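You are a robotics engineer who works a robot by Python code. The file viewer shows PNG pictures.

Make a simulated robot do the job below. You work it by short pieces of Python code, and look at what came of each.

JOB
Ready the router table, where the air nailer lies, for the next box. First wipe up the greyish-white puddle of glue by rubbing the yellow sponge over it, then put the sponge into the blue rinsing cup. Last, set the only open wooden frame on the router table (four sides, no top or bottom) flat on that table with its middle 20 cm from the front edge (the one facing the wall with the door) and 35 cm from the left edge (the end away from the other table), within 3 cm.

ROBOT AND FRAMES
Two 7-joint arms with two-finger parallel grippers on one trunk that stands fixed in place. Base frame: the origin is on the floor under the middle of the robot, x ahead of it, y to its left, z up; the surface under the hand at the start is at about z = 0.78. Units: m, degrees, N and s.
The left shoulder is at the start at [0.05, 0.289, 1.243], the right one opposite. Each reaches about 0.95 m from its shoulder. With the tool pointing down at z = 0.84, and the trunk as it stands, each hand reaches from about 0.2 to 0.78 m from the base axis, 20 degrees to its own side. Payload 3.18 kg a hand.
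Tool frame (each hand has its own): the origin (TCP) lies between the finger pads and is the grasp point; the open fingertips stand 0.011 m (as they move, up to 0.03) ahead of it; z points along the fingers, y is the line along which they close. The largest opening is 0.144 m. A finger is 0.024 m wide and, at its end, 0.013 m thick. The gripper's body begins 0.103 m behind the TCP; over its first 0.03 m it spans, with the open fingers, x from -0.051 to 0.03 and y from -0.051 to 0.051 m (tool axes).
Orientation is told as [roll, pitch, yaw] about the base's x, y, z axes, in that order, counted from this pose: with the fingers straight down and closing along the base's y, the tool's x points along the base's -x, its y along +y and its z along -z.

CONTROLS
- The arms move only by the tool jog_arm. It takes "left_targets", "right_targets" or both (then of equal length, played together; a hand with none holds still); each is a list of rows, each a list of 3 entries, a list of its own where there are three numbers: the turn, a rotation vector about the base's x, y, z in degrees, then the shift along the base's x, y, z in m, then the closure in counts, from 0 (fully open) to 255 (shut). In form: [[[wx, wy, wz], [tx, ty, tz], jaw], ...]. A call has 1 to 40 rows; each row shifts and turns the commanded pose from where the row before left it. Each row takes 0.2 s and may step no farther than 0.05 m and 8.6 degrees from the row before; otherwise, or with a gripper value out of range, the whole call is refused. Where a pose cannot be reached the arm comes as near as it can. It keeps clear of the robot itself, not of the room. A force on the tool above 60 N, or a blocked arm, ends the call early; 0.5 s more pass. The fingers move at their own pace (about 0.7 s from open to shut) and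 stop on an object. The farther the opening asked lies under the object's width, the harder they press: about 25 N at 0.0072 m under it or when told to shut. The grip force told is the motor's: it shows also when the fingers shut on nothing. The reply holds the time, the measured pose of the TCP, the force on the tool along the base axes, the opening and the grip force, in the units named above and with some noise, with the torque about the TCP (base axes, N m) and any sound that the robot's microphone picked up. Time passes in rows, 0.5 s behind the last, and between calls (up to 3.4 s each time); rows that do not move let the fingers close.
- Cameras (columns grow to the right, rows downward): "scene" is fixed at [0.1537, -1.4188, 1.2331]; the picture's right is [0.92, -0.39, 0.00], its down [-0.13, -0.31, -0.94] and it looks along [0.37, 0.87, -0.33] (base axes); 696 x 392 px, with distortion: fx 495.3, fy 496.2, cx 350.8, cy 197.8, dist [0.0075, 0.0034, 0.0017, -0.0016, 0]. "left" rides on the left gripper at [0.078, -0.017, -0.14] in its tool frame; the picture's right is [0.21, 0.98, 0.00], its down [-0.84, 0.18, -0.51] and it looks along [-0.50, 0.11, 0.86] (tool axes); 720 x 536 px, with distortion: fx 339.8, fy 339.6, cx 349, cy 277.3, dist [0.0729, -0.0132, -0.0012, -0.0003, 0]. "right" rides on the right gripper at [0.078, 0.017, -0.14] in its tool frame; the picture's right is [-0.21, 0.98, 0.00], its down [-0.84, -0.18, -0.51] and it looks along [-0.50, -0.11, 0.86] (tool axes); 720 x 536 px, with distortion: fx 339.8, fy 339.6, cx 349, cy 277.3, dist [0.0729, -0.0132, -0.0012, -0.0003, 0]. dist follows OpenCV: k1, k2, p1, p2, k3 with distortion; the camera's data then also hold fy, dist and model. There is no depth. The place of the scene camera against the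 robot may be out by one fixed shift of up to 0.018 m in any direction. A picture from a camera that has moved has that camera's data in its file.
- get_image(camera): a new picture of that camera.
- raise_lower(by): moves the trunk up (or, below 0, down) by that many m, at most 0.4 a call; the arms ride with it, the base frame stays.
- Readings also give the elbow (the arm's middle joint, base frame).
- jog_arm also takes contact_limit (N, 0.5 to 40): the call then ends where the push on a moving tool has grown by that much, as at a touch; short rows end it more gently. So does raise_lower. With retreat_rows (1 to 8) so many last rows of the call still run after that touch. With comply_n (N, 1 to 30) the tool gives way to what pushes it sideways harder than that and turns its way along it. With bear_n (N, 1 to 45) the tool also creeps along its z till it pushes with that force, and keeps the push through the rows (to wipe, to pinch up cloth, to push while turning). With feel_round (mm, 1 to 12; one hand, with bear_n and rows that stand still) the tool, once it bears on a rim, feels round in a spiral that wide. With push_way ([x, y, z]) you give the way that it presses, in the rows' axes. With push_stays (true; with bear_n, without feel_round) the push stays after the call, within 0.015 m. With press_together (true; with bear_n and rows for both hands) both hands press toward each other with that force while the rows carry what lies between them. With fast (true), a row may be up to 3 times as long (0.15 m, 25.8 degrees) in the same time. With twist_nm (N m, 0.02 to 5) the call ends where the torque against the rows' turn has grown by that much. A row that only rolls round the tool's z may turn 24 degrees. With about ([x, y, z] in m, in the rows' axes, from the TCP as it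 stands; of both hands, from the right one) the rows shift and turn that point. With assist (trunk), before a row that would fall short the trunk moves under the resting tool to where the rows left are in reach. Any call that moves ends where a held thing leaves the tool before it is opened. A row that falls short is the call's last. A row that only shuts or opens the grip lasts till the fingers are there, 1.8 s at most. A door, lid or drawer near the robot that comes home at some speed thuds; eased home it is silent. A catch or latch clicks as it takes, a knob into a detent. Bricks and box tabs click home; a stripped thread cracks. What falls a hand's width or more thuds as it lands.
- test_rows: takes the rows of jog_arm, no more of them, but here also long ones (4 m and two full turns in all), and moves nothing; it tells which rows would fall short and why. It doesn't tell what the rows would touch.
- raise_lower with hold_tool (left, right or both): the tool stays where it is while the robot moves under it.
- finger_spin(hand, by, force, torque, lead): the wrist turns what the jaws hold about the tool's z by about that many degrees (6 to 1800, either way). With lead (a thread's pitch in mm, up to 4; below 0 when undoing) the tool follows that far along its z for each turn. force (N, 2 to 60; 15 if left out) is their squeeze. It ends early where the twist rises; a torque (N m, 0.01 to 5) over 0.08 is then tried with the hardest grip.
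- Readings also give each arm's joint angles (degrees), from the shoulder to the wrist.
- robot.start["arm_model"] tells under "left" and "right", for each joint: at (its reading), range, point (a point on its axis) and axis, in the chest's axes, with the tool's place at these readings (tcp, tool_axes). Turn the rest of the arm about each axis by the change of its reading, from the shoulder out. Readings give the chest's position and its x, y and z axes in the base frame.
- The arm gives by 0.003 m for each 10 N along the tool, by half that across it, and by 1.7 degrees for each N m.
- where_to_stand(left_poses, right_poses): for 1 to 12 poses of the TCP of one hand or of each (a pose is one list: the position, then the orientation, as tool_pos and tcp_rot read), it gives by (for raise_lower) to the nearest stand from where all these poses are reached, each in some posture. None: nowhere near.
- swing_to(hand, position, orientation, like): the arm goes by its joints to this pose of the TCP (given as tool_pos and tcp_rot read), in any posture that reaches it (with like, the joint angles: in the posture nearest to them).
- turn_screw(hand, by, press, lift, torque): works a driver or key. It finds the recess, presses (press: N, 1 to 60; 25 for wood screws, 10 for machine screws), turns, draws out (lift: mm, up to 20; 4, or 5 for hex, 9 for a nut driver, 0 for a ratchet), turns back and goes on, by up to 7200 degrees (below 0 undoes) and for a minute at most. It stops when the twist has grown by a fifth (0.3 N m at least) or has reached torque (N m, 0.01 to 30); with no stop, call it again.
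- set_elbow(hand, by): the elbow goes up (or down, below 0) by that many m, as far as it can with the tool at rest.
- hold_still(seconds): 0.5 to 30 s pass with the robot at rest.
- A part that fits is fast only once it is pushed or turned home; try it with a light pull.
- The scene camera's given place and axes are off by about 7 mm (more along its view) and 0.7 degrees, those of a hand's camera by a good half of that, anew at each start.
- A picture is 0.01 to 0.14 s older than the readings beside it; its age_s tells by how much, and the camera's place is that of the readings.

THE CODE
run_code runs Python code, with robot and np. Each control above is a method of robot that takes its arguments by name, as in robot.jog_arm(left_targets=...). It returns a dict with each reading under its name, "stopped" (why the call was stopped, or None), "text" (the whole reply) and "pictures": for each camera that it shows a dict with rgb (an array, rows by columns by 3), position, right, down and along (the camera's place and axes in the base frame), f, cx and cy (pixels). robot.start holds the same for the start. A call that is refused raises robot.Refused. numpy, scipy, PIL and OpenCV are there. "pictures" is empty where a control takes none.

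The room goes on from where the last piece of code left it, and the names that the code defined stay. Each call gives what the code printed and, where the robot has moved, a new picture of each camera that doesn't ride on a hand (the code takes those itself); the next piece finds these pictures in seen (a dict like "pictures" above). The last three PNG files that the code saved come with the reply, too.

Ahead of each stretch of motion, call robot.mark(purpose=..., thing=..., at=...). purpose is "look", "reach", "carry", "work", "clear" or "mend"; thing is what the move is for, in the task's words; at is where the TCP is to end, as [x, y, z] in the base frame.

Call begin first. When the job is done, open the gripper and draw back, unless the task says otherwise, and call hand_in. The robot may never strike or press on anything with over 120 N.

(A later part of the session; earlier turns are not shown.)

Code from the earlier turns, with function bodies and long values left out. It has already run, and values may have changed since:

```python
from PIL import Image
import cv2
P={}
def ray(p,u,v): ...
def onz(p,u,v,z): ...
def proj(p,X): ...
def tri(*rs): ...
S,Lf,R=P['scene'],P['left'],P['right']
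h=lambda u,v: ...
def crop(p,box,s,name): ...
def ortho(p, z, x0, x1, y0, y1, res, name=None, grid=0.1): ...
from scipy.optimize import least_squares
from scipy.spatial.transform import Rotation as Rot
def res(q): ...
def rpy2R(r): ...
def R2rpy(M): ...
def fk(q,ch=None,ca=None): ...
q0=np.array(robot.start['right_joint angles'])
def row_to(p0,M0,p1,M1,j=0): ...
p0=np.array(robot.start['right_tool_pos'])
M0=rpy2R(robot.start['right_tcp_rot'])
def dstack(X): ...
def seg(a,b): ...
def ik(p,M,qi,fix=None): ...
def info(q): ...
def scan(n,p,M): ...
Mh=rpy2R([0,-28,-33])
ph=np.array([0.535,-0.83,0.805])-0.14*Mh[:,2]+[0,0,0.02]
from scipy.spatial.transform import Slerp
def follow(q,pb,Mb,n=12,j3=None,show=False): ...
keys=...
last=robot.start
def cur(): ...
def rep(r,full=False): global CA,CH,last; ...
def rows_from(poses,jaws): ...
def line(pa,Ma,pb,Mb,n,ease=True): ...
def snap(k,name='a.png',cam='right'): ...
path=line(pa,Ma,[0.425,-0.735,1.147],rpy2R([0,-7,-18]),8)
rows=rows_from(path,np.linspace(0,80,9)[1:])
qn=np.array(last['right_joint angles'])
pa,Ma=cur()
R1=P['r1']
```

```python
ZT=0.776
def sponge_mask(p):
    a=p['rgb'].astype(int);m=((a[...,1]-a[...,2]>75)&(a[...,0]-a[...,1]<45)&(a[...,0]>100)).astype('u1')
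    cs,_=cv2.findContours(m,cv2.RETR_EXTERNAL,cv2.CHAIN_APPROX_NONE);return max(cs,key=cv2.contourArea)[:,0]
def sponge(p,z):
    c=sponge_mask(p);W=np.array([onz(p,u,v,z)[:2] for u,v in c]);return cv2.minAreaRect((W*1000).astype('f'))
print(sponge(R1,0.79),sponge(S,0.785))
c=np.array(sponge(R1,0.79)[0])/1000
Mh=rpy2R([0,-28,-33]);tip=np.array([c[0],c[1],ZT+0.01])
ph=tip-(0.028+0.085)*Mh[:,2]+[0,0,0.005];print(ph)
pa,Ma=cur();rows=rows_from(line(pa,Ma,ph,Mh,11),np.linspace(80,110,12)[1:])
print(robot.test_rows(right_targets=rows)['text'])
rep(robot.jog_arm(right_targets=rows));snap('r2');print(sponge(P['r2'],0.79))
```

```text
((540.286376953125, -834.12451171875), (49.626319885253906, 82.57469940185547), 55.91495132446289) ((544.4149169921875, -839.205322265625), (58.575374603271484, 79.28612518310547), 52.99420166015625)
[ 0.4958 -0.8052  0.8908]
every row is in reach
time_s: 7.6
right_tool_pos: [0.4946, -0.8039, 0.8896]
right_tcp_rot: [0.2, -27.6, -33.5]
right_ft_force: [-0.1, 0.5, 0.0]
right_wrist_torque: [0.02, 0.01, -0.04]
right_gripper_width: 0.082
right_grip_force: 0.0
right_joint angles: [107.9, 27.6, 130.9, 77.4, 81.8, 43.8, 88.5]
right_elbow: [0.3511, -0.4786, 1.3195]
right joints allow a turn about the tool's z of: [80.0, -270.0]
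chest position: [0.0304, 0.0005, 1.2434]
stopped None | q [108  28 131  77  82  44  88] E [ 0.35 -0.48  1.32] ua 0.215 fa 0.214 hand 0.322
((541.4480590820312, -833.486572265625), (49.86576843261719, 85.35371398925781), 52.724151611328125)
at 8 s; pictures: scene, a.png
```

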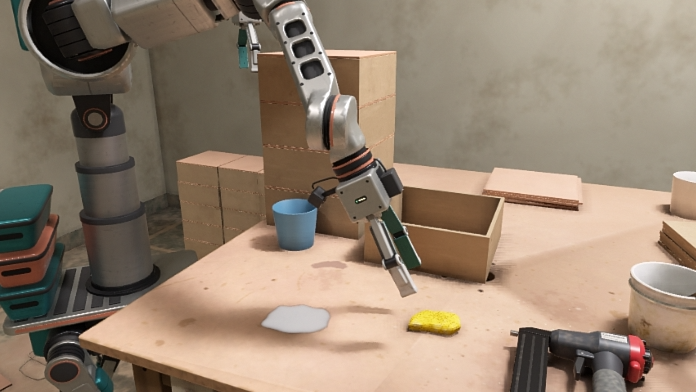

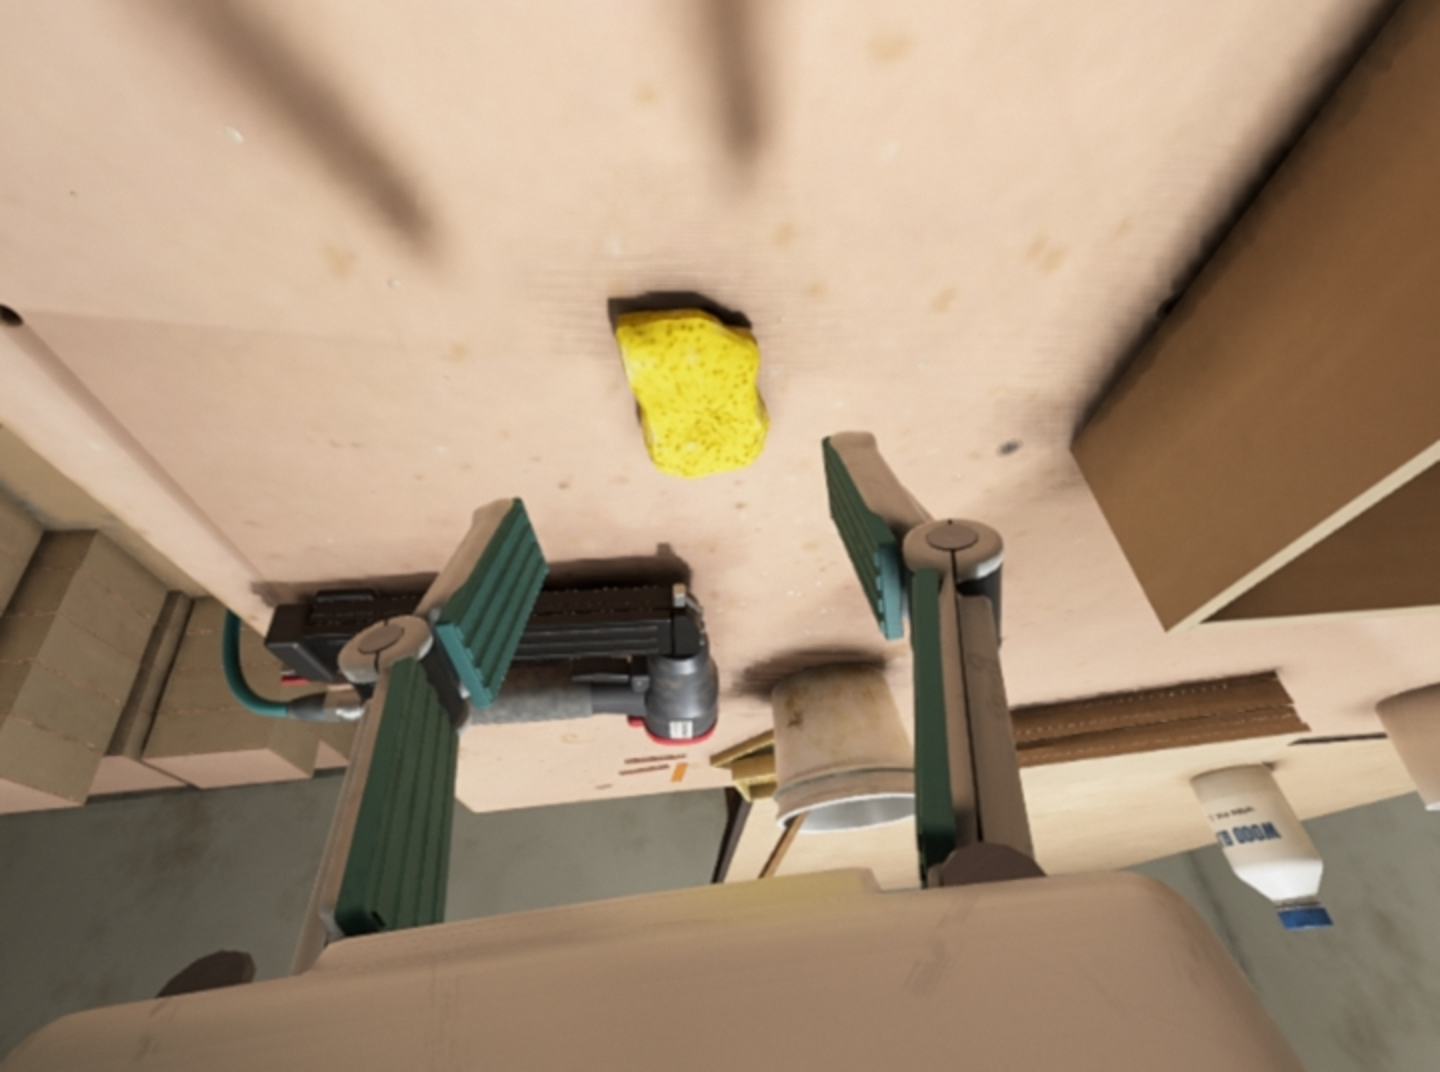

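```python
R2=P['r2']
for n,a,b,c in [('hole edge',(149,368),(362,298),(10,316)),('hole',(544,660),(797,512),(1009,448)),('sp corner',(399,498),(621,369),(610,299)),('spot',(304,426),(516,316),(339,261)),('spot2',(513,415),(726,221),(889,45)),('frame top nr',(555,749),(851,593),(1168,631))]:
    print(n,tri(ray(R,*h(*a)),ray(R1,*h(*b)),ray(R2,*h(*c))),tri(ray(R1,*h(*b)),ray(R2,*h(*c)))[0])
print('frame bot',tri(ray(R1,*h(829,522)),ray(R2,*h(1070,451))))
# fingertip corners in tool frame (x=+0.012 face)
pa,Ma=cur()
for u,v,y in [(520,498,-.041),(823,440,.041),(549,566,-.041)]:
    o,d=ray(R2,*h(u,v));o=Ma.T@(o-pa);d=Ma.T@d;print(o+d*(y-o[1])/d[1],o+d*((0.012 if v<500 else -0.012)-o[0])/d[0])
ims=[ortho(p,0.79,0.47,0.62,-0.91,-0.76,0.0003,grid=0.02) for p in (R1,R2,S)]
Image.fromarray(np.hstack(ims)).save('a.png')
crop(R2,(285,130,405,250),8,'b.png')
```

```text
hole edge (array([ 0.3647, -0.9561,  0.7778]), [np.float64(0.0009846629336044846), np.float64(0.0013562433902521243), np.float64(0.0005096447562787411)]) [ 0.3642 -0.9567  0.7768]
hole (array([ 0.6836, -0.7687,  0.7768]), [np.float64(0.001166038806815403), np.float64(0.0012346668741120169), np.float64(0.00010006136876675452)]) [ 0.6809 -0.7684  0.7787]
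sp corner (array([ 0.4967, -0.8314,  0.7723]), [np.float64(0.0023835705586879407), np.float64(0.0010912972483642712), np.float64(0.0013114708191483287)]) [ 0.4957 -0.8313  0.7718]
spot (array([ 0.4246, -0.8713,  0.7799]), [np.float64(0.0010784435191501384), np.float64(0.0007309804456766977), np.float64(0.0003765696716973225)]) [ 0.4242 -0.8719  0.779 ]
spot2 (array([ 0.4393, -0.7081,  0.8482]), [np.float64(0.019290724556516682), np.float64(0.008904028195133676), np.float64(0.02362574026741015)]) [ 0.4107 -0.7121  0.9422]
frame top nr (array([ 0.7098, -0.7489,  0.8712]), [np.float64(0.001651771582298292), np.float64(0.000978217074367671), np.float64(0.0009483082324089656)]) [ 0.7084 -0.7495  0.8725]
frame bot (array([ 0.7043, -0.7491,  0.7803]), [np.float64(0.000670818812887207), np.float64(0.0006708188128874282)])
[ 0.0157 -0.041   0.0118] [ 0.012  -0.0444  0.0207]
[-0.0156  0.041   0.0866] [0.012  0.0337 0.0197]
[-0.0053 -0.041   0.0136] [-0.012  -0.0457  0.0259]
at 8 s; pictures: a.png, b.png
```

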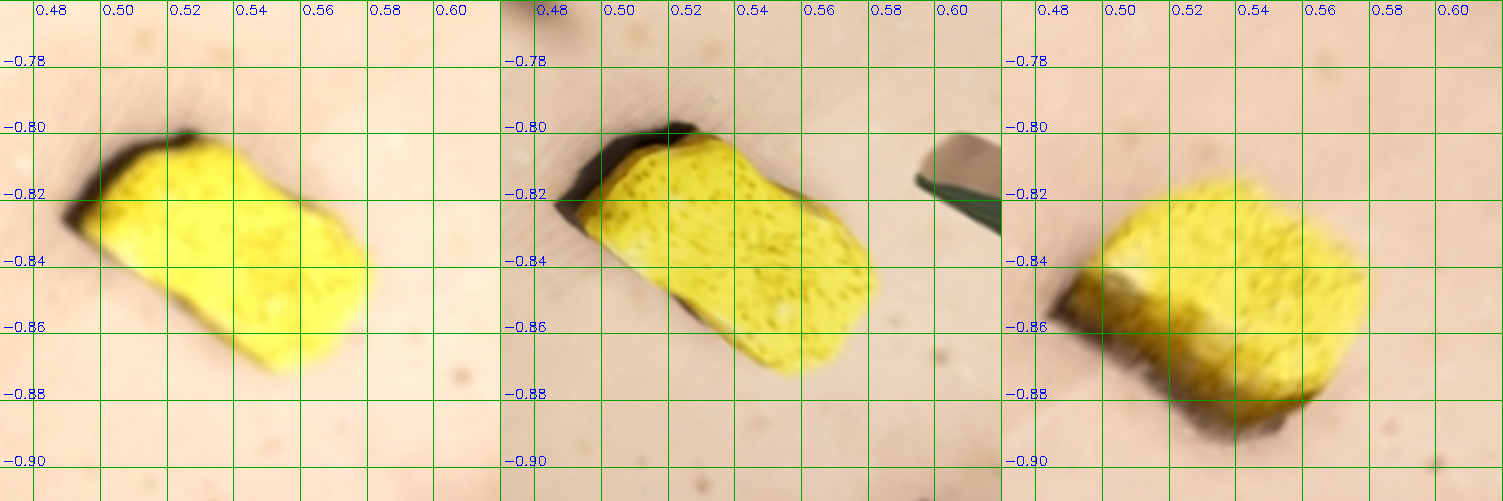

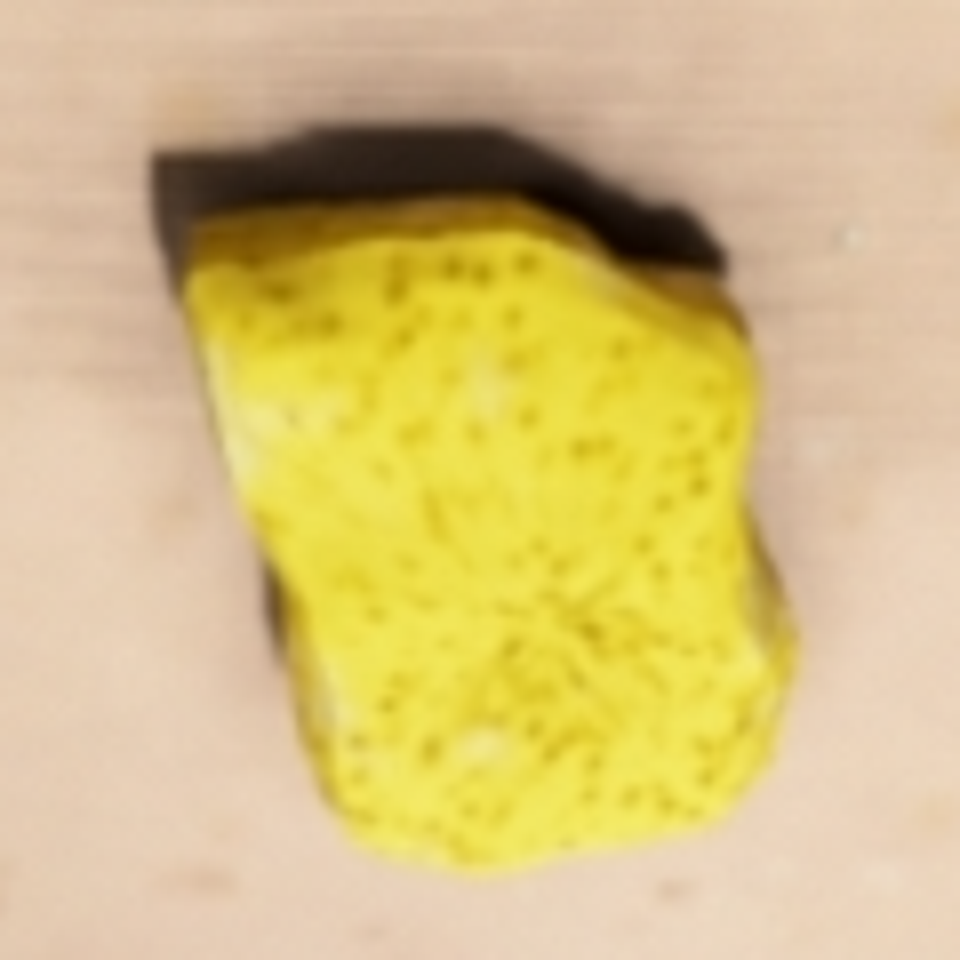

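```python
R['tcp']=(p0,M0)
ext=lambda w:0.011+np.sqrt(0.01-(w/2-0.013)**2)-0.0807
def adj(p,x):
    A=np.stack([p['right'],p['down'],p['along']],1);B=A@Rot.from_rotvec(x[3:],degrees=True).as_matrix()
    q=dict(p);q['position']=p['position']+A@x[:3];q['right'],q['down'],q['along']=B.T;return q
obs={'he':('t',{'right':(149,368),'r1':(362,298),'r2':(10,316)}),
'hole':('t',{'right':(544,660),'r1':(797,512),'r2':(1009,448),'scene':(961,581)}),
'sp':('t',{'right':(304,426),'r1':(516,316),'r2':(339,261)}),
'sp2':('t',{'right':(513,415),'r1':(726,221),'scene':(705,603)}),
'sp3':('t',{'right':(522,477.5),'r1':(745,303),'r2':(889,45)}),
'sp4':('t',{'right':(604,419),'r1':(829,191),'scene':(764,598)}),
'st':('t',{'right':(849,489),'r1':(1153,177),'scene':(717,478)}),
'h2':('t',{'right':(680,661),'r1':(947,472)}),
'far':('t',{'right':(522,825),'r1':(800,692),'scene':(1168,586)}),
'dk':('t',{'right':(646,214),'scene':(547,560)}),
'f1b':('t',{'right':(714,481),'r1':(977,229),'scene':(728,524)}),
'f2b':('t',{'r1':(829,522),'r2':(1070,451),'scene':(970,566)}),
'f1':('f',{'right':(718,536),'r1':(1029,263),'scene':(730,437)}),
'f2':('f',{'right':(554,749),'r1':(851,593),'r2':(1168,631),'scene':(978,476)}),
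'f3':('f',{'right':(786,851),'r1':(1127,642),'scene':(1009,395)}),
'f4':('f',{'r1':(1395,363),'scene':(804,372)})}
names=list(obs)
X0=np.array([tri(*[ray(P[k],*h(*uv)) for k,uv in obs[n][1].items()])[0][:2] for n in names])
fing=[('r2',.082,-1,.012,(520,498)),('r2',.082,1,.012,(823,440)),('r2',.082,-1,-.012,(549,566)),('r1',.0989,-1,.012,(487,507)),('r1',.0989,1,.012,(857,437)),('r1',.0989,-1,-.012,(520,577)),('right',.1438,-1,.012,(389,548)),('right',.1438,1,.012,(966,438)),('right',.1438,-1,-.012,(427,620)),('right',.1438,1,-.012,(966,526))]
def resid(x):
    C={k:adj(P[k],x[6:12] if k=='scene' else x[:6]) for k in ['right','r1','r2','scene']}
    r=list(x[:3]/.003)+list(x[3:6]/.3)+list(x[6:9]/.008)+list(x[9:12]/.5)
    for i,n in enumerate(names):
        X=[*x[14+2*i:16+2*i],x[12] if obs[n][0]=='t' else x[13]]
        for k,uv in obs[n][1].items(): r+=list((proj(C[k],X)[0]-h(*uv))/1.0)
    for k,w,s,xx,uv in fing:
        t,M=P[k]['tcp'];r+=list((proj(C[k],t+M@[xx,s*w/2,ext(w)])[0]-h(*uv))/2.0)
    return np.array(r)
o=least_squares(resid,np.r_[np.zeros(12),0.776,0.87,X0.ravel()],x_scale='jac')
CAL=o.x;print(CAL[:14],np.sqrt(np.mean(o.fun**2)),np.round(o.fun[-20:],1))
for i,n in enumerate(names): print(n,CAL[14+2*i:16+2*i])
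hc=lambda p:adj(p,CAL[:6]);sc=lambda p:adj(p,CAL[6:12])
for z in (0.785,0.79,0.795,0.8): print(z,sponge(hc(R1),z),sponge(hc(R2),z))
Image.fromarray(np.vstack([np.hstack([ortho(p,z,0.47,0.62,-0.91,-0.76,0.0003,grid=0.02) for p in (hc(R1),hc(R2),sc(S))]) for z in (CAL[12],CAL[12]+0.02)])).save('a.png')
```

```text
[ 0.0039 -0.0026 -0.0038  0.1123  0.4465 -0.1803 -0.0309 -0.0307 -0.0413
 -0.5454  0.5572  0.1505  0.7782  0.8747] 3.198893993458469 [ 0.1  0.   0.3 -0.  -0.1  1.6 -0.  -0.1  0.  -0.4 -0.7  0.9  0.9 -1.2
 -0.2 -0.6  0.8 -0.5 -0.2 -0.5]
he [ 0.3663 -0.9488]
hole [ 0.6815 -0.759 ]
sp [ 0.4251 -0.8652]
sp2 [ 0.4429 -0.7034]
sp3 [ 0.4979 -0.7175]
sp4 [ 0.4713 -0.6449]
st [ 0.5614 -0.4563]
h2 [ 0.7096 -0.6319]
far [ 0.8817 -0.843 ]
dk [ 0.3302 -0.5701]
f1b [ 0.5312 -0.5617]
f2b [ 0.7067 -0.7404]
f1 [ 0.5285 -0.5634]
f2 [ 0.7046 -0.7396]
f3 [ 0.8783 -0.5644]
f4 [ 0.7035 -0.3891]
0.785 ((542.1815185546875, -826.6016235351562), (50.23160171508789, 83.48641204833984), 56.33958053588867) ((545.8704223632812, -828.93115234375), (51.20109939575195, 87.56978607177734), 53.2142219543457)
0.79 ((540.1110229492188, -825.1693115234375), (49.722198486328125, 82.63973999023438), 56.33935546875) ((541.8616943359375, -825.86181640625), (49.866371154785156, 85.28695678710938), 53.2142219543457)
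0.795 ((538.0399780273438, -823.7372436523438), (49.21277618408203, 81.7929458618164), 56.3401985168457) ((537.8530883789062, -822.79248046875), (48.53166580200195, 83.00411224365234), 53.21418380737305)
0.8 ((535.9696655273438, -822.3047485351562), (48.703392028808594, 80.9464340209961), 56.339420318603516) ((533.844482421875, -819.72314453125), (47.19694137573242, 80.7212905883789), 53.21417999267578)
at 8 s; pictures: a.png
```

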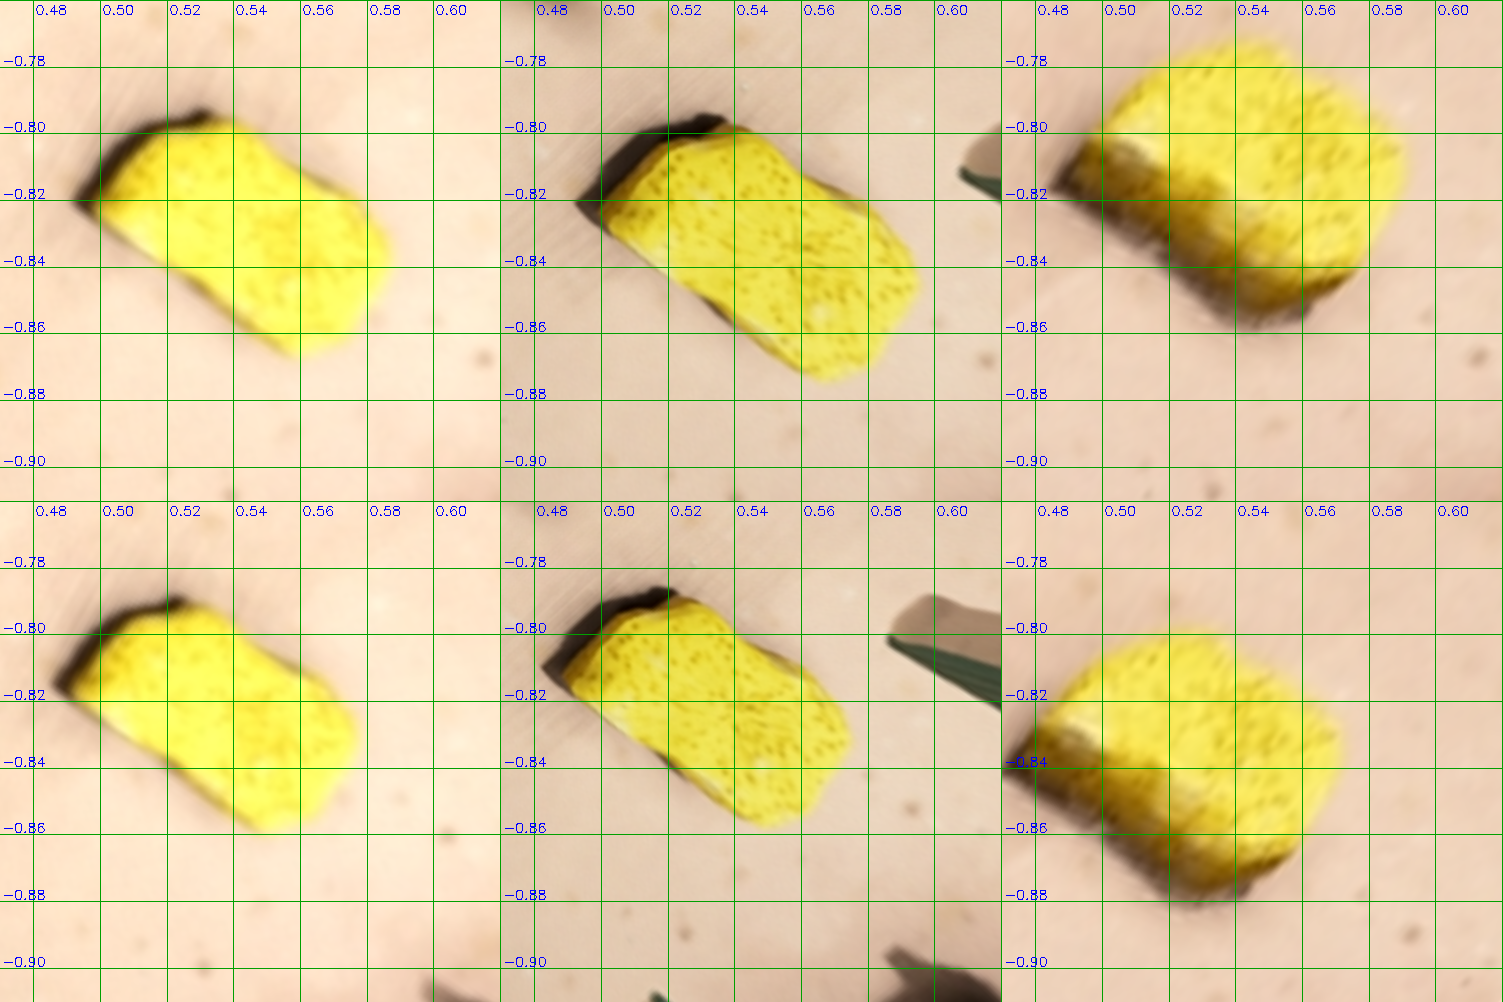

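```python
o=least_squares(resid,np.r_[np.zeros(12),0.776,0.87,X0.ravel()],x_scale='jac',loss='soft_l1')
i=12
for n in names:
    for k in list(obs[n][1]):
        if np.abs(o.fun[i:i+2]).max()>2.5: print('out',n,k,o.fun[i:i+2]);del obs[n][1][k]
        i+=2
o=least_squares(resid,o.x,x_scale='jac')
CAL=o.x;print(CAL[:14],np.sqrt(np.mean(o.fun**2)),np.round(o.fun[-20:],1))
print(np.sqrt(np.diag(np.linalg.inv(o.jac.T@o.jac)))[:14])
for i,n in enumerate(names): print(n,CAL[14+2*i:16+2*i])
for z in (0.785,0.79,0.795,0.8): print(z,sponge(hc(R1),z),sponge(hc(R2),z))
Image.fromarray(np.vstack([np.hstack([ortho(p,z,0.47,0.62,-0.91,-0.76,0.0003,grid=0.02) for p in (hc(R1),hc(R2),sc(S))]) for z in (CAL[12],CAL[12]+0.02)])).save('a.png')
```

```text
out sp4 scene [-33.7726 -15.9234]
out far scene [22.6053 -0.5142]
[ 0.0045 -0.0039 -0.0032 -0.271   0.2921 -0.0599 -0.0001 -0.0049 -0.0113
  0.3977 -0.5384 -0.1487  0.7778  0.8725] 0.5786996093073324 [-0.1  0.1  0.3 -0.1 -0.2  1.6 -0.3 -0.   0.1 -0.5 -0.8  0.9  0.6 -0.9
  0.  -0.7  0.7 -0.3  0.1 -0.6]
[0.0005 0.0006 0.0008 0.1308 0.1011 0.122  0.005  0.0047 0.0043 0.2601
 0.2768 0.2295 0.0012 0.0012]
he [ 0.3667 -0.9494]
hole [ 0.6843 -0.761 ]
sp [ 0.4259 -0.8659]
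sp2 [ 0.4472 -0.7063]
sp3 [ 0.4991 -0.7182]
sp4 [ 0.465  -0.6397]
st [ 0.565  -0.4585]
h2 [ 0.7132 -0.6342]
far [ 0.9061 -0.8584]
dk [ 0.3359 -0.5731]
f1b [ 0.535 -0.564]
f2b [ 0.7092 -0.7422]
f1 [ 0.5324 -0.565 ]
f2 [ 0.7095 -0.7414]
f3 [ 0.8821 -0.5656]
f4 [ 0.7075 -0.3902]
0.785 ((544.2137451171875, -828.592041015625), (50.290706634521484, 83.84688568115234), 56.11447525024414) ((546.6260375976562, -829.6904296875), (51.20000457763672, 88.0789566040039), 52.92975616455078)
0.79 ((542.1138916015625, -827.127685546875), (49.779502868652344, 82.99435424804688), 56.11565399169922) ((542.578369140625, -826.5631713867188), (49.85596466064453, 85.76678466796875), 52.929744720458984)
0.795 ((540.0149536132812, -825.662841796875), (49.26811218261719, 82.14197540283203), 56.114723205566406) ((538.53076171875, -823.43603515625), (48.51192855834961, 83.45471954345703), 52.92975616455078)
0.8 ((537.9151000976562, -824.198486328125), (48.756954193115234, 81.28943634033203), 56.11593246459961) ((534.4830932617188, -820.3087158203125), (47.167945861816406, 81.14260864257812), 52.929752349853516)
at 8 s; pictures: a.png
```

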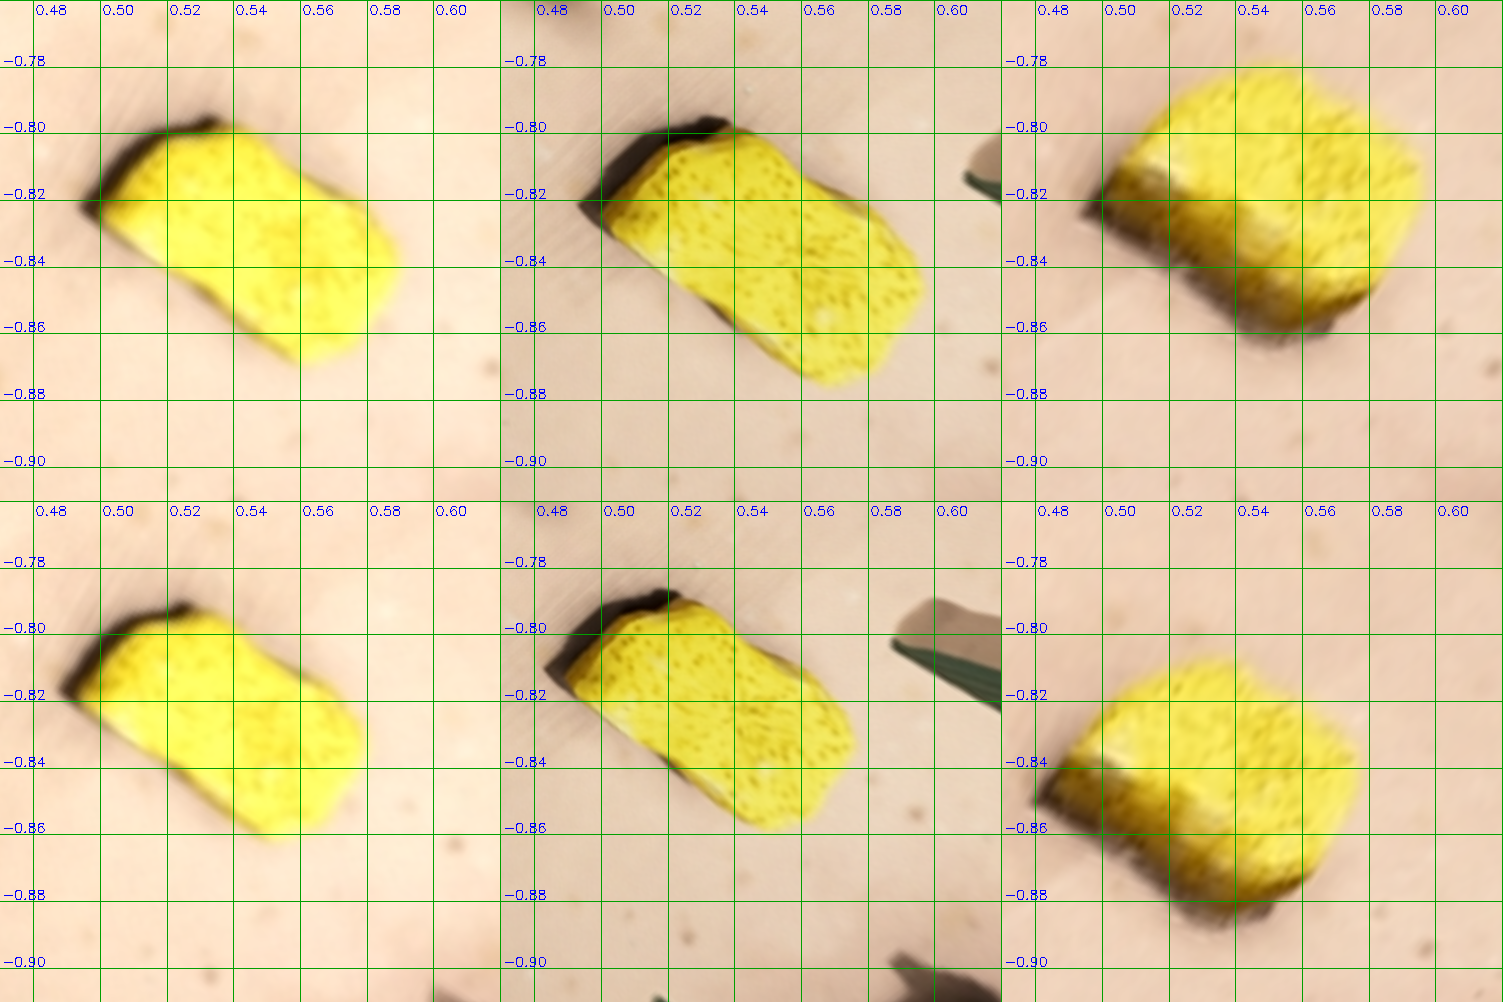

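```python
ZT=0.778
Mg=rpy2R([0,-26,-35]);fw=np.array([np.cos(np.radians(-35)),np.sin(np.radians(-35)),0])
spc=np.array([0.538,-0.826,ZT])
tip=spc-0.002*fw+[0,0,0.004+0.012*np.sin(np.radians(26))]
pg=tip-0.030*Mg[:,2];print(pg)
robot.mark(purpose='reach',thing='yellow sponge',at=pg.tolist())
pa,Ma=cur();rows=rows_from(line(pa,Ma,pg,Mg,8),np.linspace(110,132,9)[1:])
Z=lambda j:[[0,0,0],[0,0,0],j]
print(robot.test_rows(right_targets=rows)['text'])
rep(robot.jog_arm(right_targets=rows));snap('r3');snap('s3',None,'scene');crop(P['s3'],(380,270,490,350),10,'b.png')
```

```text
[ 0.5256 -0.8173  0.8142]
every row is in reach
time_s: 9.6
right_tool_pos: [0.5256, -0.8187, 0.8129]
right_tcp_rot: [-0.1, -26.2, -34.5]
right_ft_force: [-0.1, 0.0, -0.4]
right_wrist_torque: [0.01, 0.0, 0.0]
right_gripper_width: 0.071
right_grip_force: 0.1
right_joint angles: [87.8, 26.8, 128.2, 59.6, 86.5, 49.5, 101.4]
right_elbow: [0.3618, -0.4753, 1.2145]
right joints allow a turn about the tool's z of: [70.0, -280.0]
chest position: [0.0305, 0.0004, 1.243]
stopped None | q [ 88  27 128  60  86  50 101] E [ 0.36 -0.47  1.21] ua 0.154 fa 0.154 hand 0.317
at 10 s; pictures: scene, a.png, b.png
```

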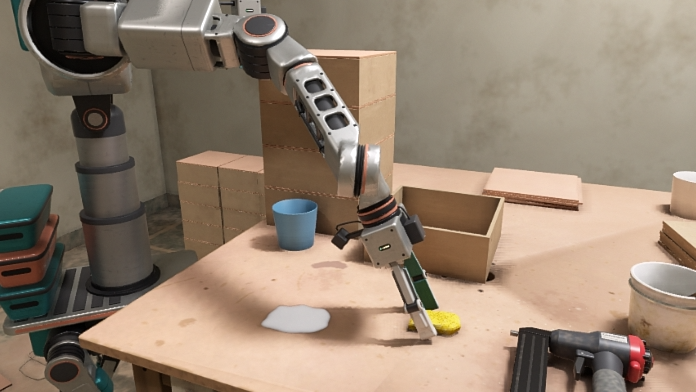

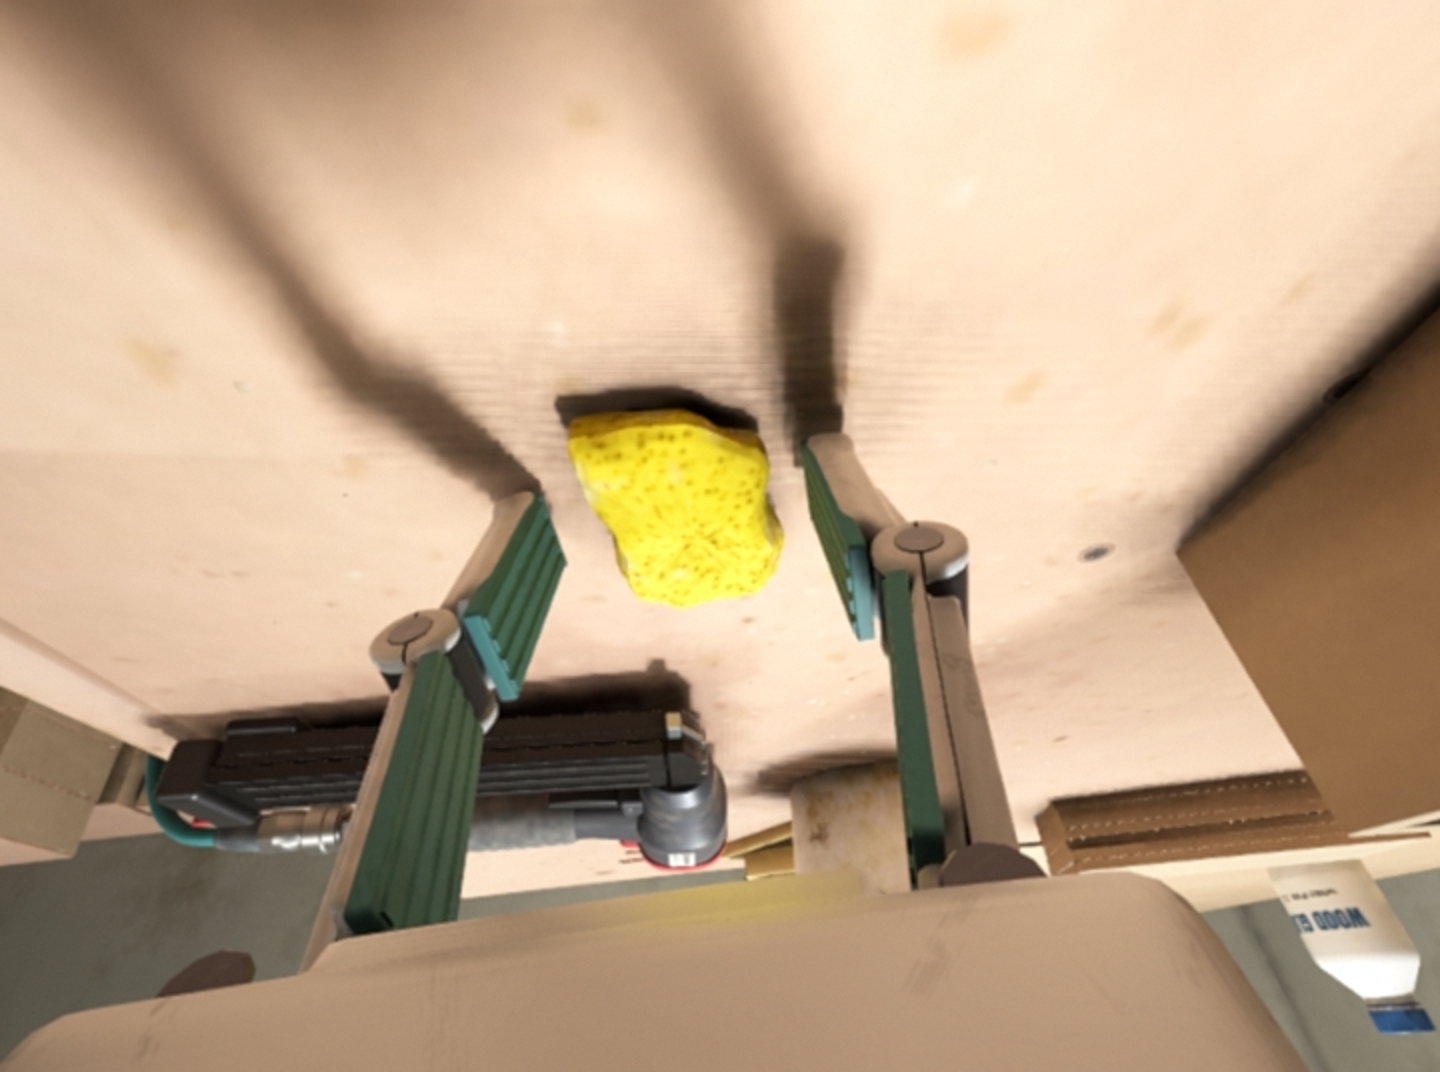

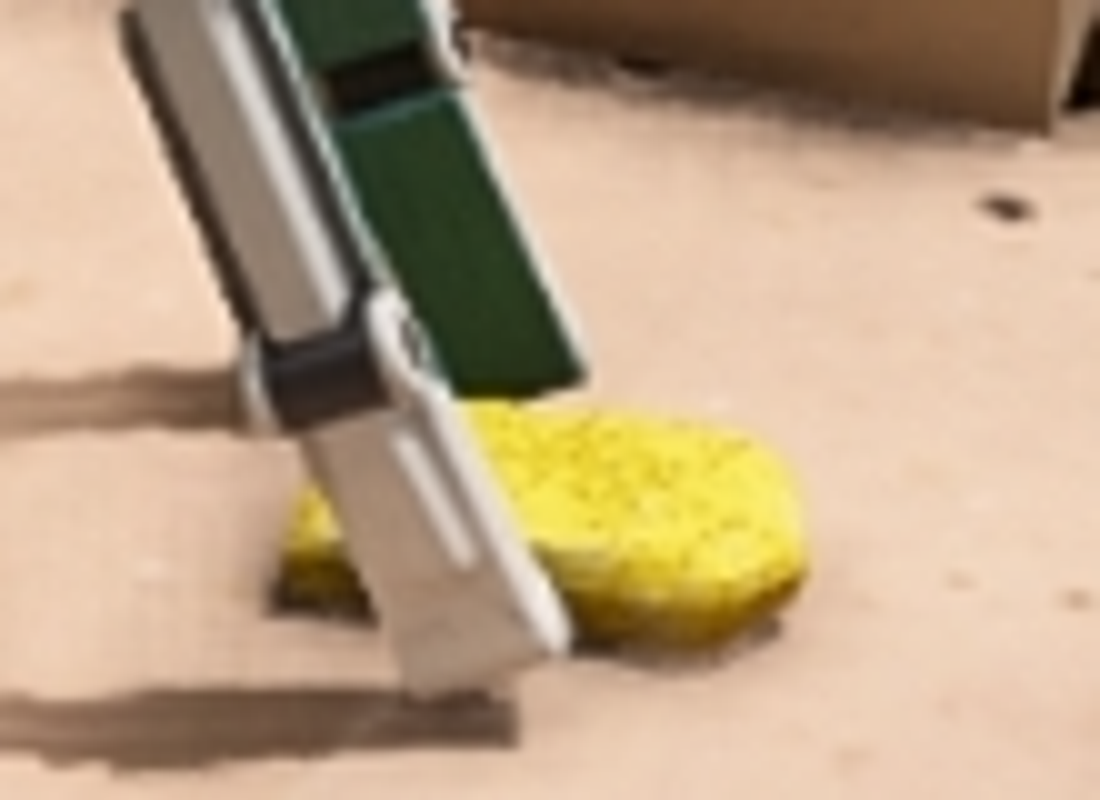

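```python
rep(robot.jog_arm(right_targets=[[[0,0,0],[0,0,0.0005],170],Z(255),Z(255)]));snap('r4')
def puddle(p,box):
    a=p['rgb'].astype(int);m=np.zeros(a.shape[:2],'u1');x0,y0,x1,y1=box
    m[y0:y1,x0:x1]=(a[y0:y1,x0:x1,0]-a[y0:y1,x0:x1,2]<25)
    cs,_=cv2.findContours(m,cv2.RETR_EXTERNAL,cv2.CHAIN_APPROX_NONE);c=max(cs,key=cv2.contourArea)[:,0]
    return np.array([onz(p,u,v,ZT) for u,v in c])
PW=puddle(hc(R),(170,70,270,190));print(PW.min(0),PW.max(0),cv2.minAreaRect((PW[:,:2]*1000).astype('f')))
PS=puddle(sc(S),(255,298,340,340));print(PS.min(0),PS.max(0))
qn=np.array(last['right_joint angles'])
for yaw in [-35,-15,0,15]:
    M=rpy2R([0,-26,yaw])
    for j3 in [None,115,100]:
        q,e,md=follow(qn.copy(),[0.32,-0.665,0.813],M,n=6,j3=j3);print(yaw,j3,info(q),round(md,3))
```

```text
time_s: 12.0
right_tool_pos: [0.527, -0.8186, 0.8175]
right_tcp_rot: [-0.2, -26.5, -34.9]
right_ft_force: [0.0, 0.5, 7.3]
right_mean force: [0.36, 0.34, 8.16]
right_wrist_torque: [-0.02, -0.04, 0.01]
right_gripper_width: 0.0027
right_grip_force: 24.7
right_joint angles: [87.5, 25.8, 126.5, 60.3, 87.9, 50.3, 101.5]
right_elbow: [0.3661, -0.4702, 1.2111]
right joints allow a turn about the tool's z of: [70.0, -280.0]
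chest position: [0.0311, 0.0009, 1.2425]
stopped None | q [ 88  26 126  60  88  50 102] E [ 0.37 -0.47  1.21] ua 0.148 fa 0.148 hand 0.314
[ 0.2822 -0.7668  0.778 ] [ 0.3942 -0.6725  0.778 ] ((342.2741394042969, -721.5891723632812), (82.94514465332031, 104.47423553466797), 51.12321090698242)
[ 0.2841 -0.7658  0.778 ] [ 0.393  -0.6746  0.778 ]
-35 None q [ 96  15 130 118 117  71  41] E [ 0.4  -0.41  1.26] ua 0.112 fa 0.112 hand 0.323 0.112
-35 115 q [ 74   1 115 118 115  94  56] E [ 0.4  -0.32  1.13] ua 0.019 fa 0.019 hand 0.323 0.019
-35 100 q [ 54  -5 100 118 118 110  67] E [ 0.34 -0.28  1.02] ua 0.048 fa 0.048 hand 0.323 0.026
-15 None q [100  24 131 114 104  75  21] E [ 0.37 -0.46  1.28] ua 0.167 fa 0.167 hand 0.338 0.142
-15 115 q [ 73   7 115 114 105 107  30] E [ 0.39 -0.36  1.13] ua 0.053 fa 0.053 hand 0.338 0.053
-15 100 q [ 52   1 100 114 110 126  39] E [ 0.33 -0.32  1.01] ua 0.065 fa 0.065 hand 0.338 0.052
0 None q [103  30 131 109  94  74  10] E [ 0.35 -0.49  1.29] ua 0.208 fa 0.208 hand 0.347 0.147
0 115 q [ 74  12 115 109  96 113  13] E [ 0.38 -0.39  1.13] ua 0.077 fa 0.077 hand 0.347 0.077
0 100 q [ 52   5 100 109 101 137  18] E [ 0.33 -0.35  1.02] ua 0.086 fa 0.086 hand 0.347 0.071
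15 None q [106  35 131 104  82  72   3] E [ 0.33 -0.52  1.3 ] ua 0.240 fa 0.240 hand 0.354 0.152
15 115 q [ 75  16 115 104  87 116  -1] E [ 0.38 -0.42  1.14] ua 0.099 fa 0.099 hand 0.354 0.099
15 100 q [ 53   9 100 104  90 145  -2] E [ 0.33 -0.38  1.02] ua 0.105 fa 0.105 hand 0.354 0.088
at 13 s; pictures: scene, a.png
```

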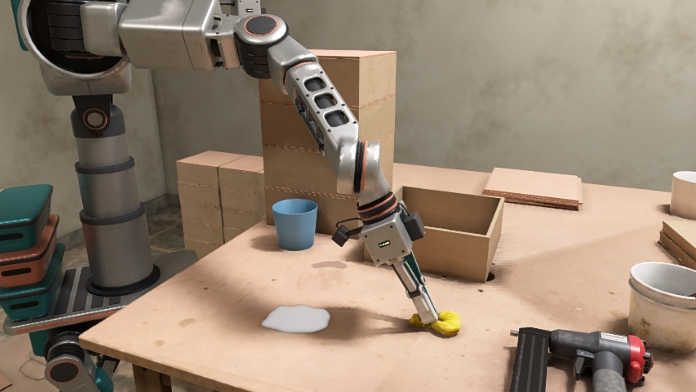

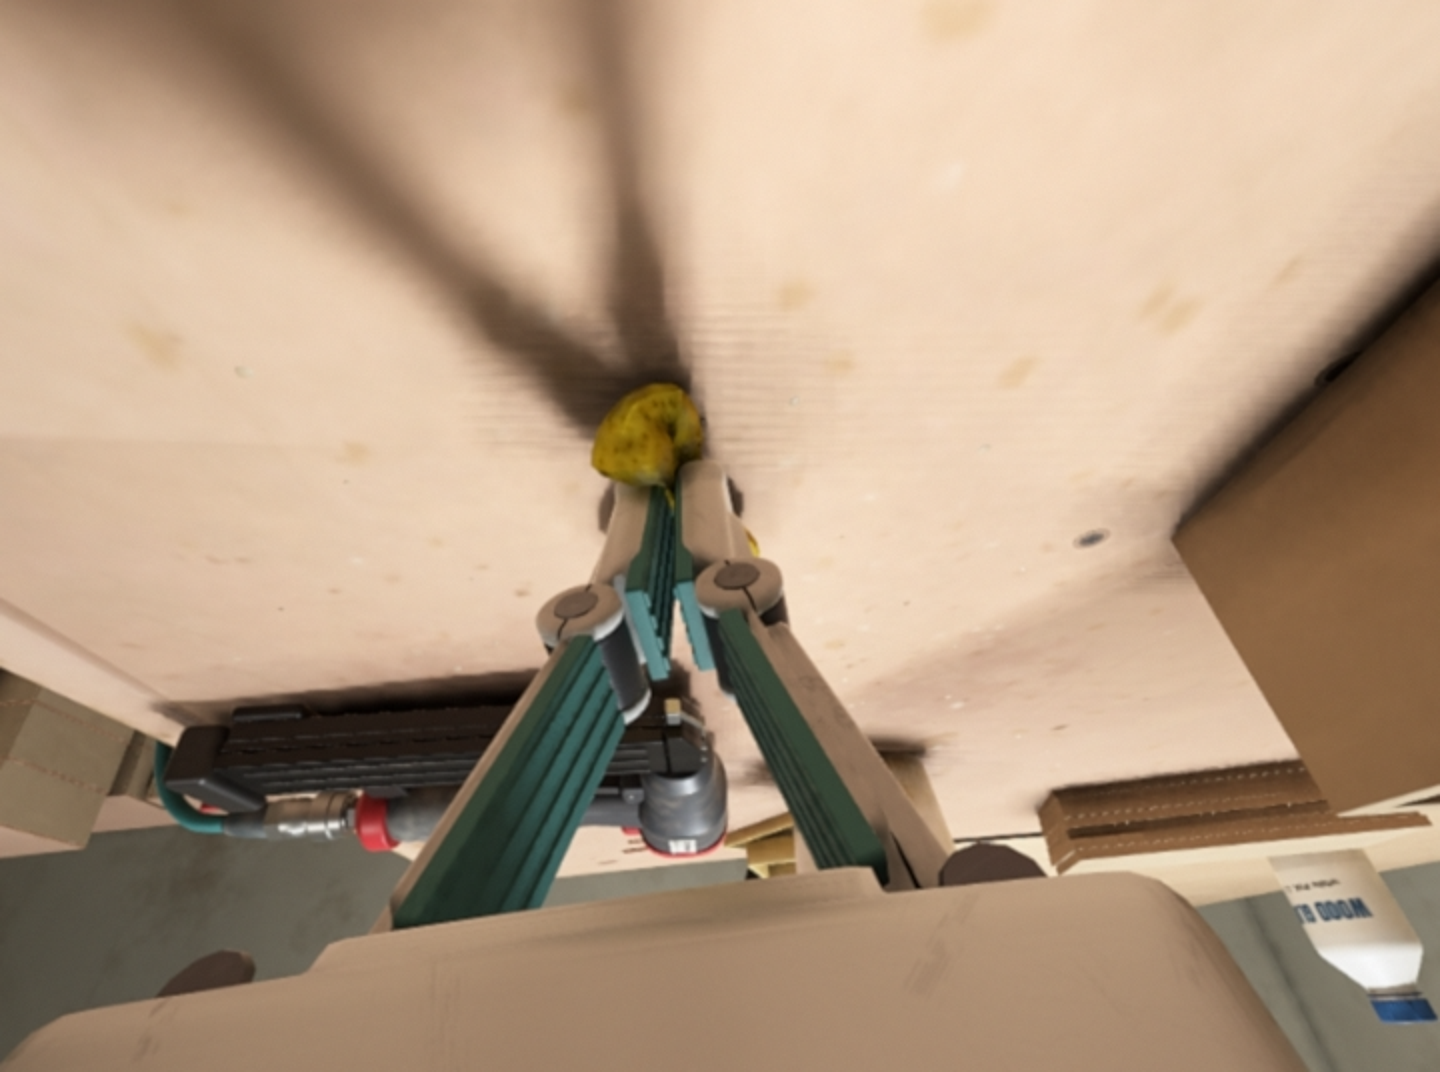

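```python
snap('s4',None,'scene');crop(P['s4'],(380,270,490,350),10,'b.png');crop(P['r4'],(270,170,400,300),8,'a.png')
```

```text
at 15 s; pictures: b.png, a.png
```

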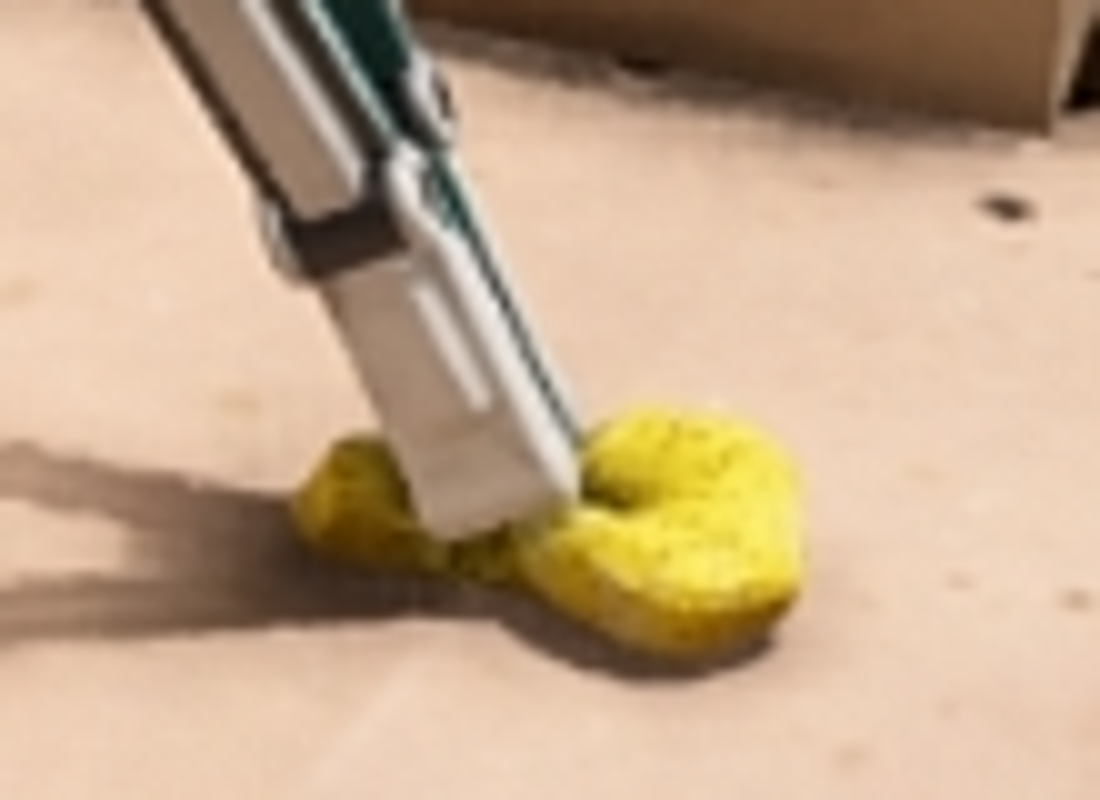

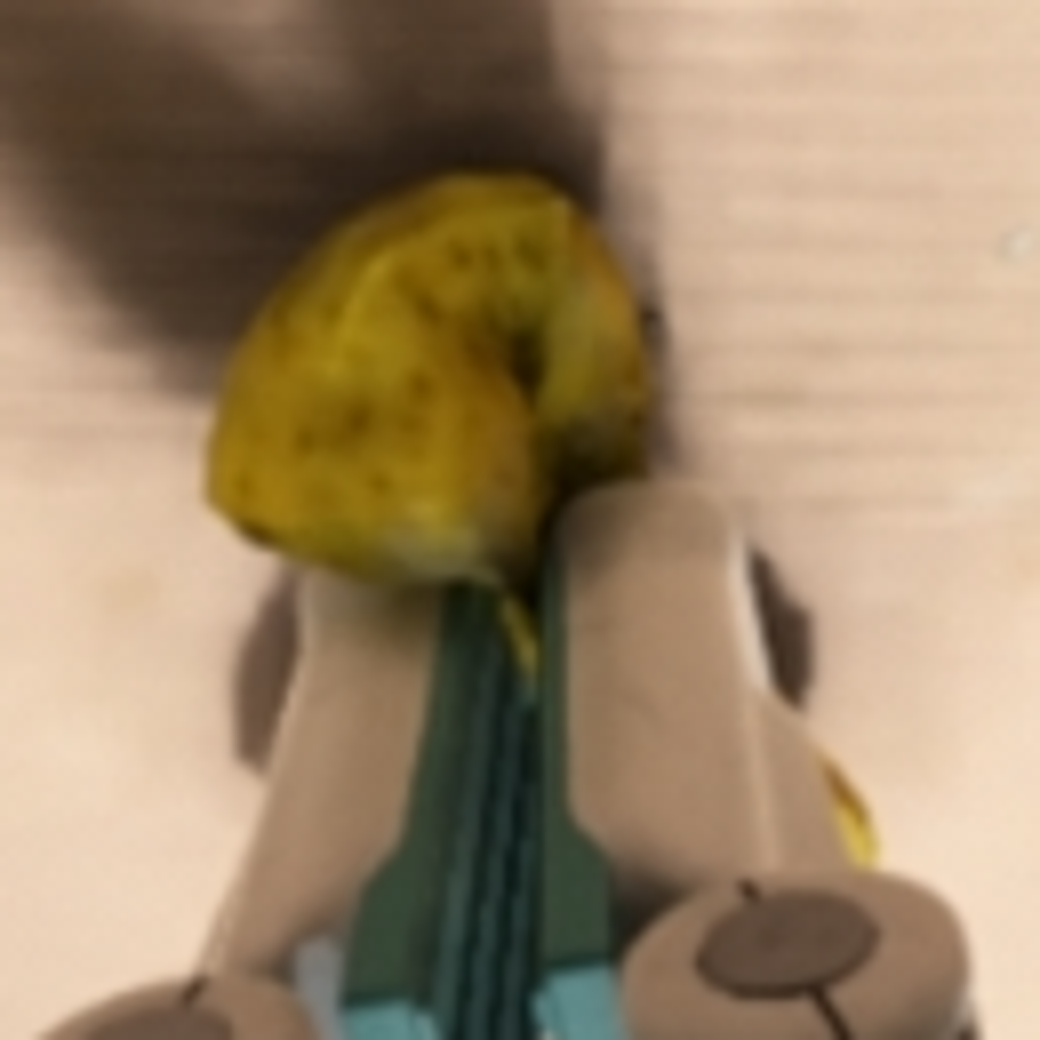

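```python
from scipy.interpolate import PchipInterpolator
def curve(pts,Ms,n,ease=True):
    pts=np.array(pts,float);d=np.r_[0,np.cumsum(np.linalg.norm(np.diff(pts,axis=0),axis=1))];d/=d[-1]
    f=PchipInterpolator(d,pts);sl=Slerp(d,Rot.from_matrix(Ms));s=np.linspace(0,1,n+1)
    if ease: s=0.3*s+0.7*(1-np.cos(np.pi*s))/2
    return [(f(x),sl(min(x,1)).as_matrix()) for x in s]
Mw=rpy2R([0,-26,0]);pa,Ma=cur()
ps=np.array([0.375-0.015,-0.788,0.821])
robot.mark(purpose='carry',thing='yellow sponge',at=ps.tolist())
path=curve([pa,pa+[-0.015,0.003,0.024],ps+[0.025,-0.004,0.02],ps],[Ma,rpy2R([0,-26,-32]),rpy2R([0,-26,-3]),Mw],10)
rows=rows_from(path,[255]*10);print(robot.test_rows(right_targets=rows)['text'])
rep(robot.jog_arm(right_targets=rows));snap('r5');snap('s5',None,'scene');crop(P['s5'],(240,270,380,370),8,'b.png')
```

```text
every row is in reach
time_s: 17.1
right_tool_pos: [0.3609, -0.7886, 0.8195]
right_tcp_rot: [0.1, -25.7, 0.2]
right_ft_force: [2.7, 0.1, 4.8]
right_wrist_torque: [-0.02, -0.1, 0.0]
right_gripper_width: 0.002
right_grip_force: 24.3
right_joint angles: [101.1, 40.7, 130.0, 80.8, 78.3, 69.2, 33.2]
right_elbow: [0.3047, -0.5452, 1.2719]
right joints allow a turn about the tool's z of: [140.0, -270.0]
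chest position: [0.0298, -0.0004, 1.2431]
stopped None | q [101  41 130  81  78  69  33] E [ 0.31 -0.54  1.27] ua 0.255 fa 0.257 hand 0.408
at 17 s; pictures: scene, a.png, b.png
```

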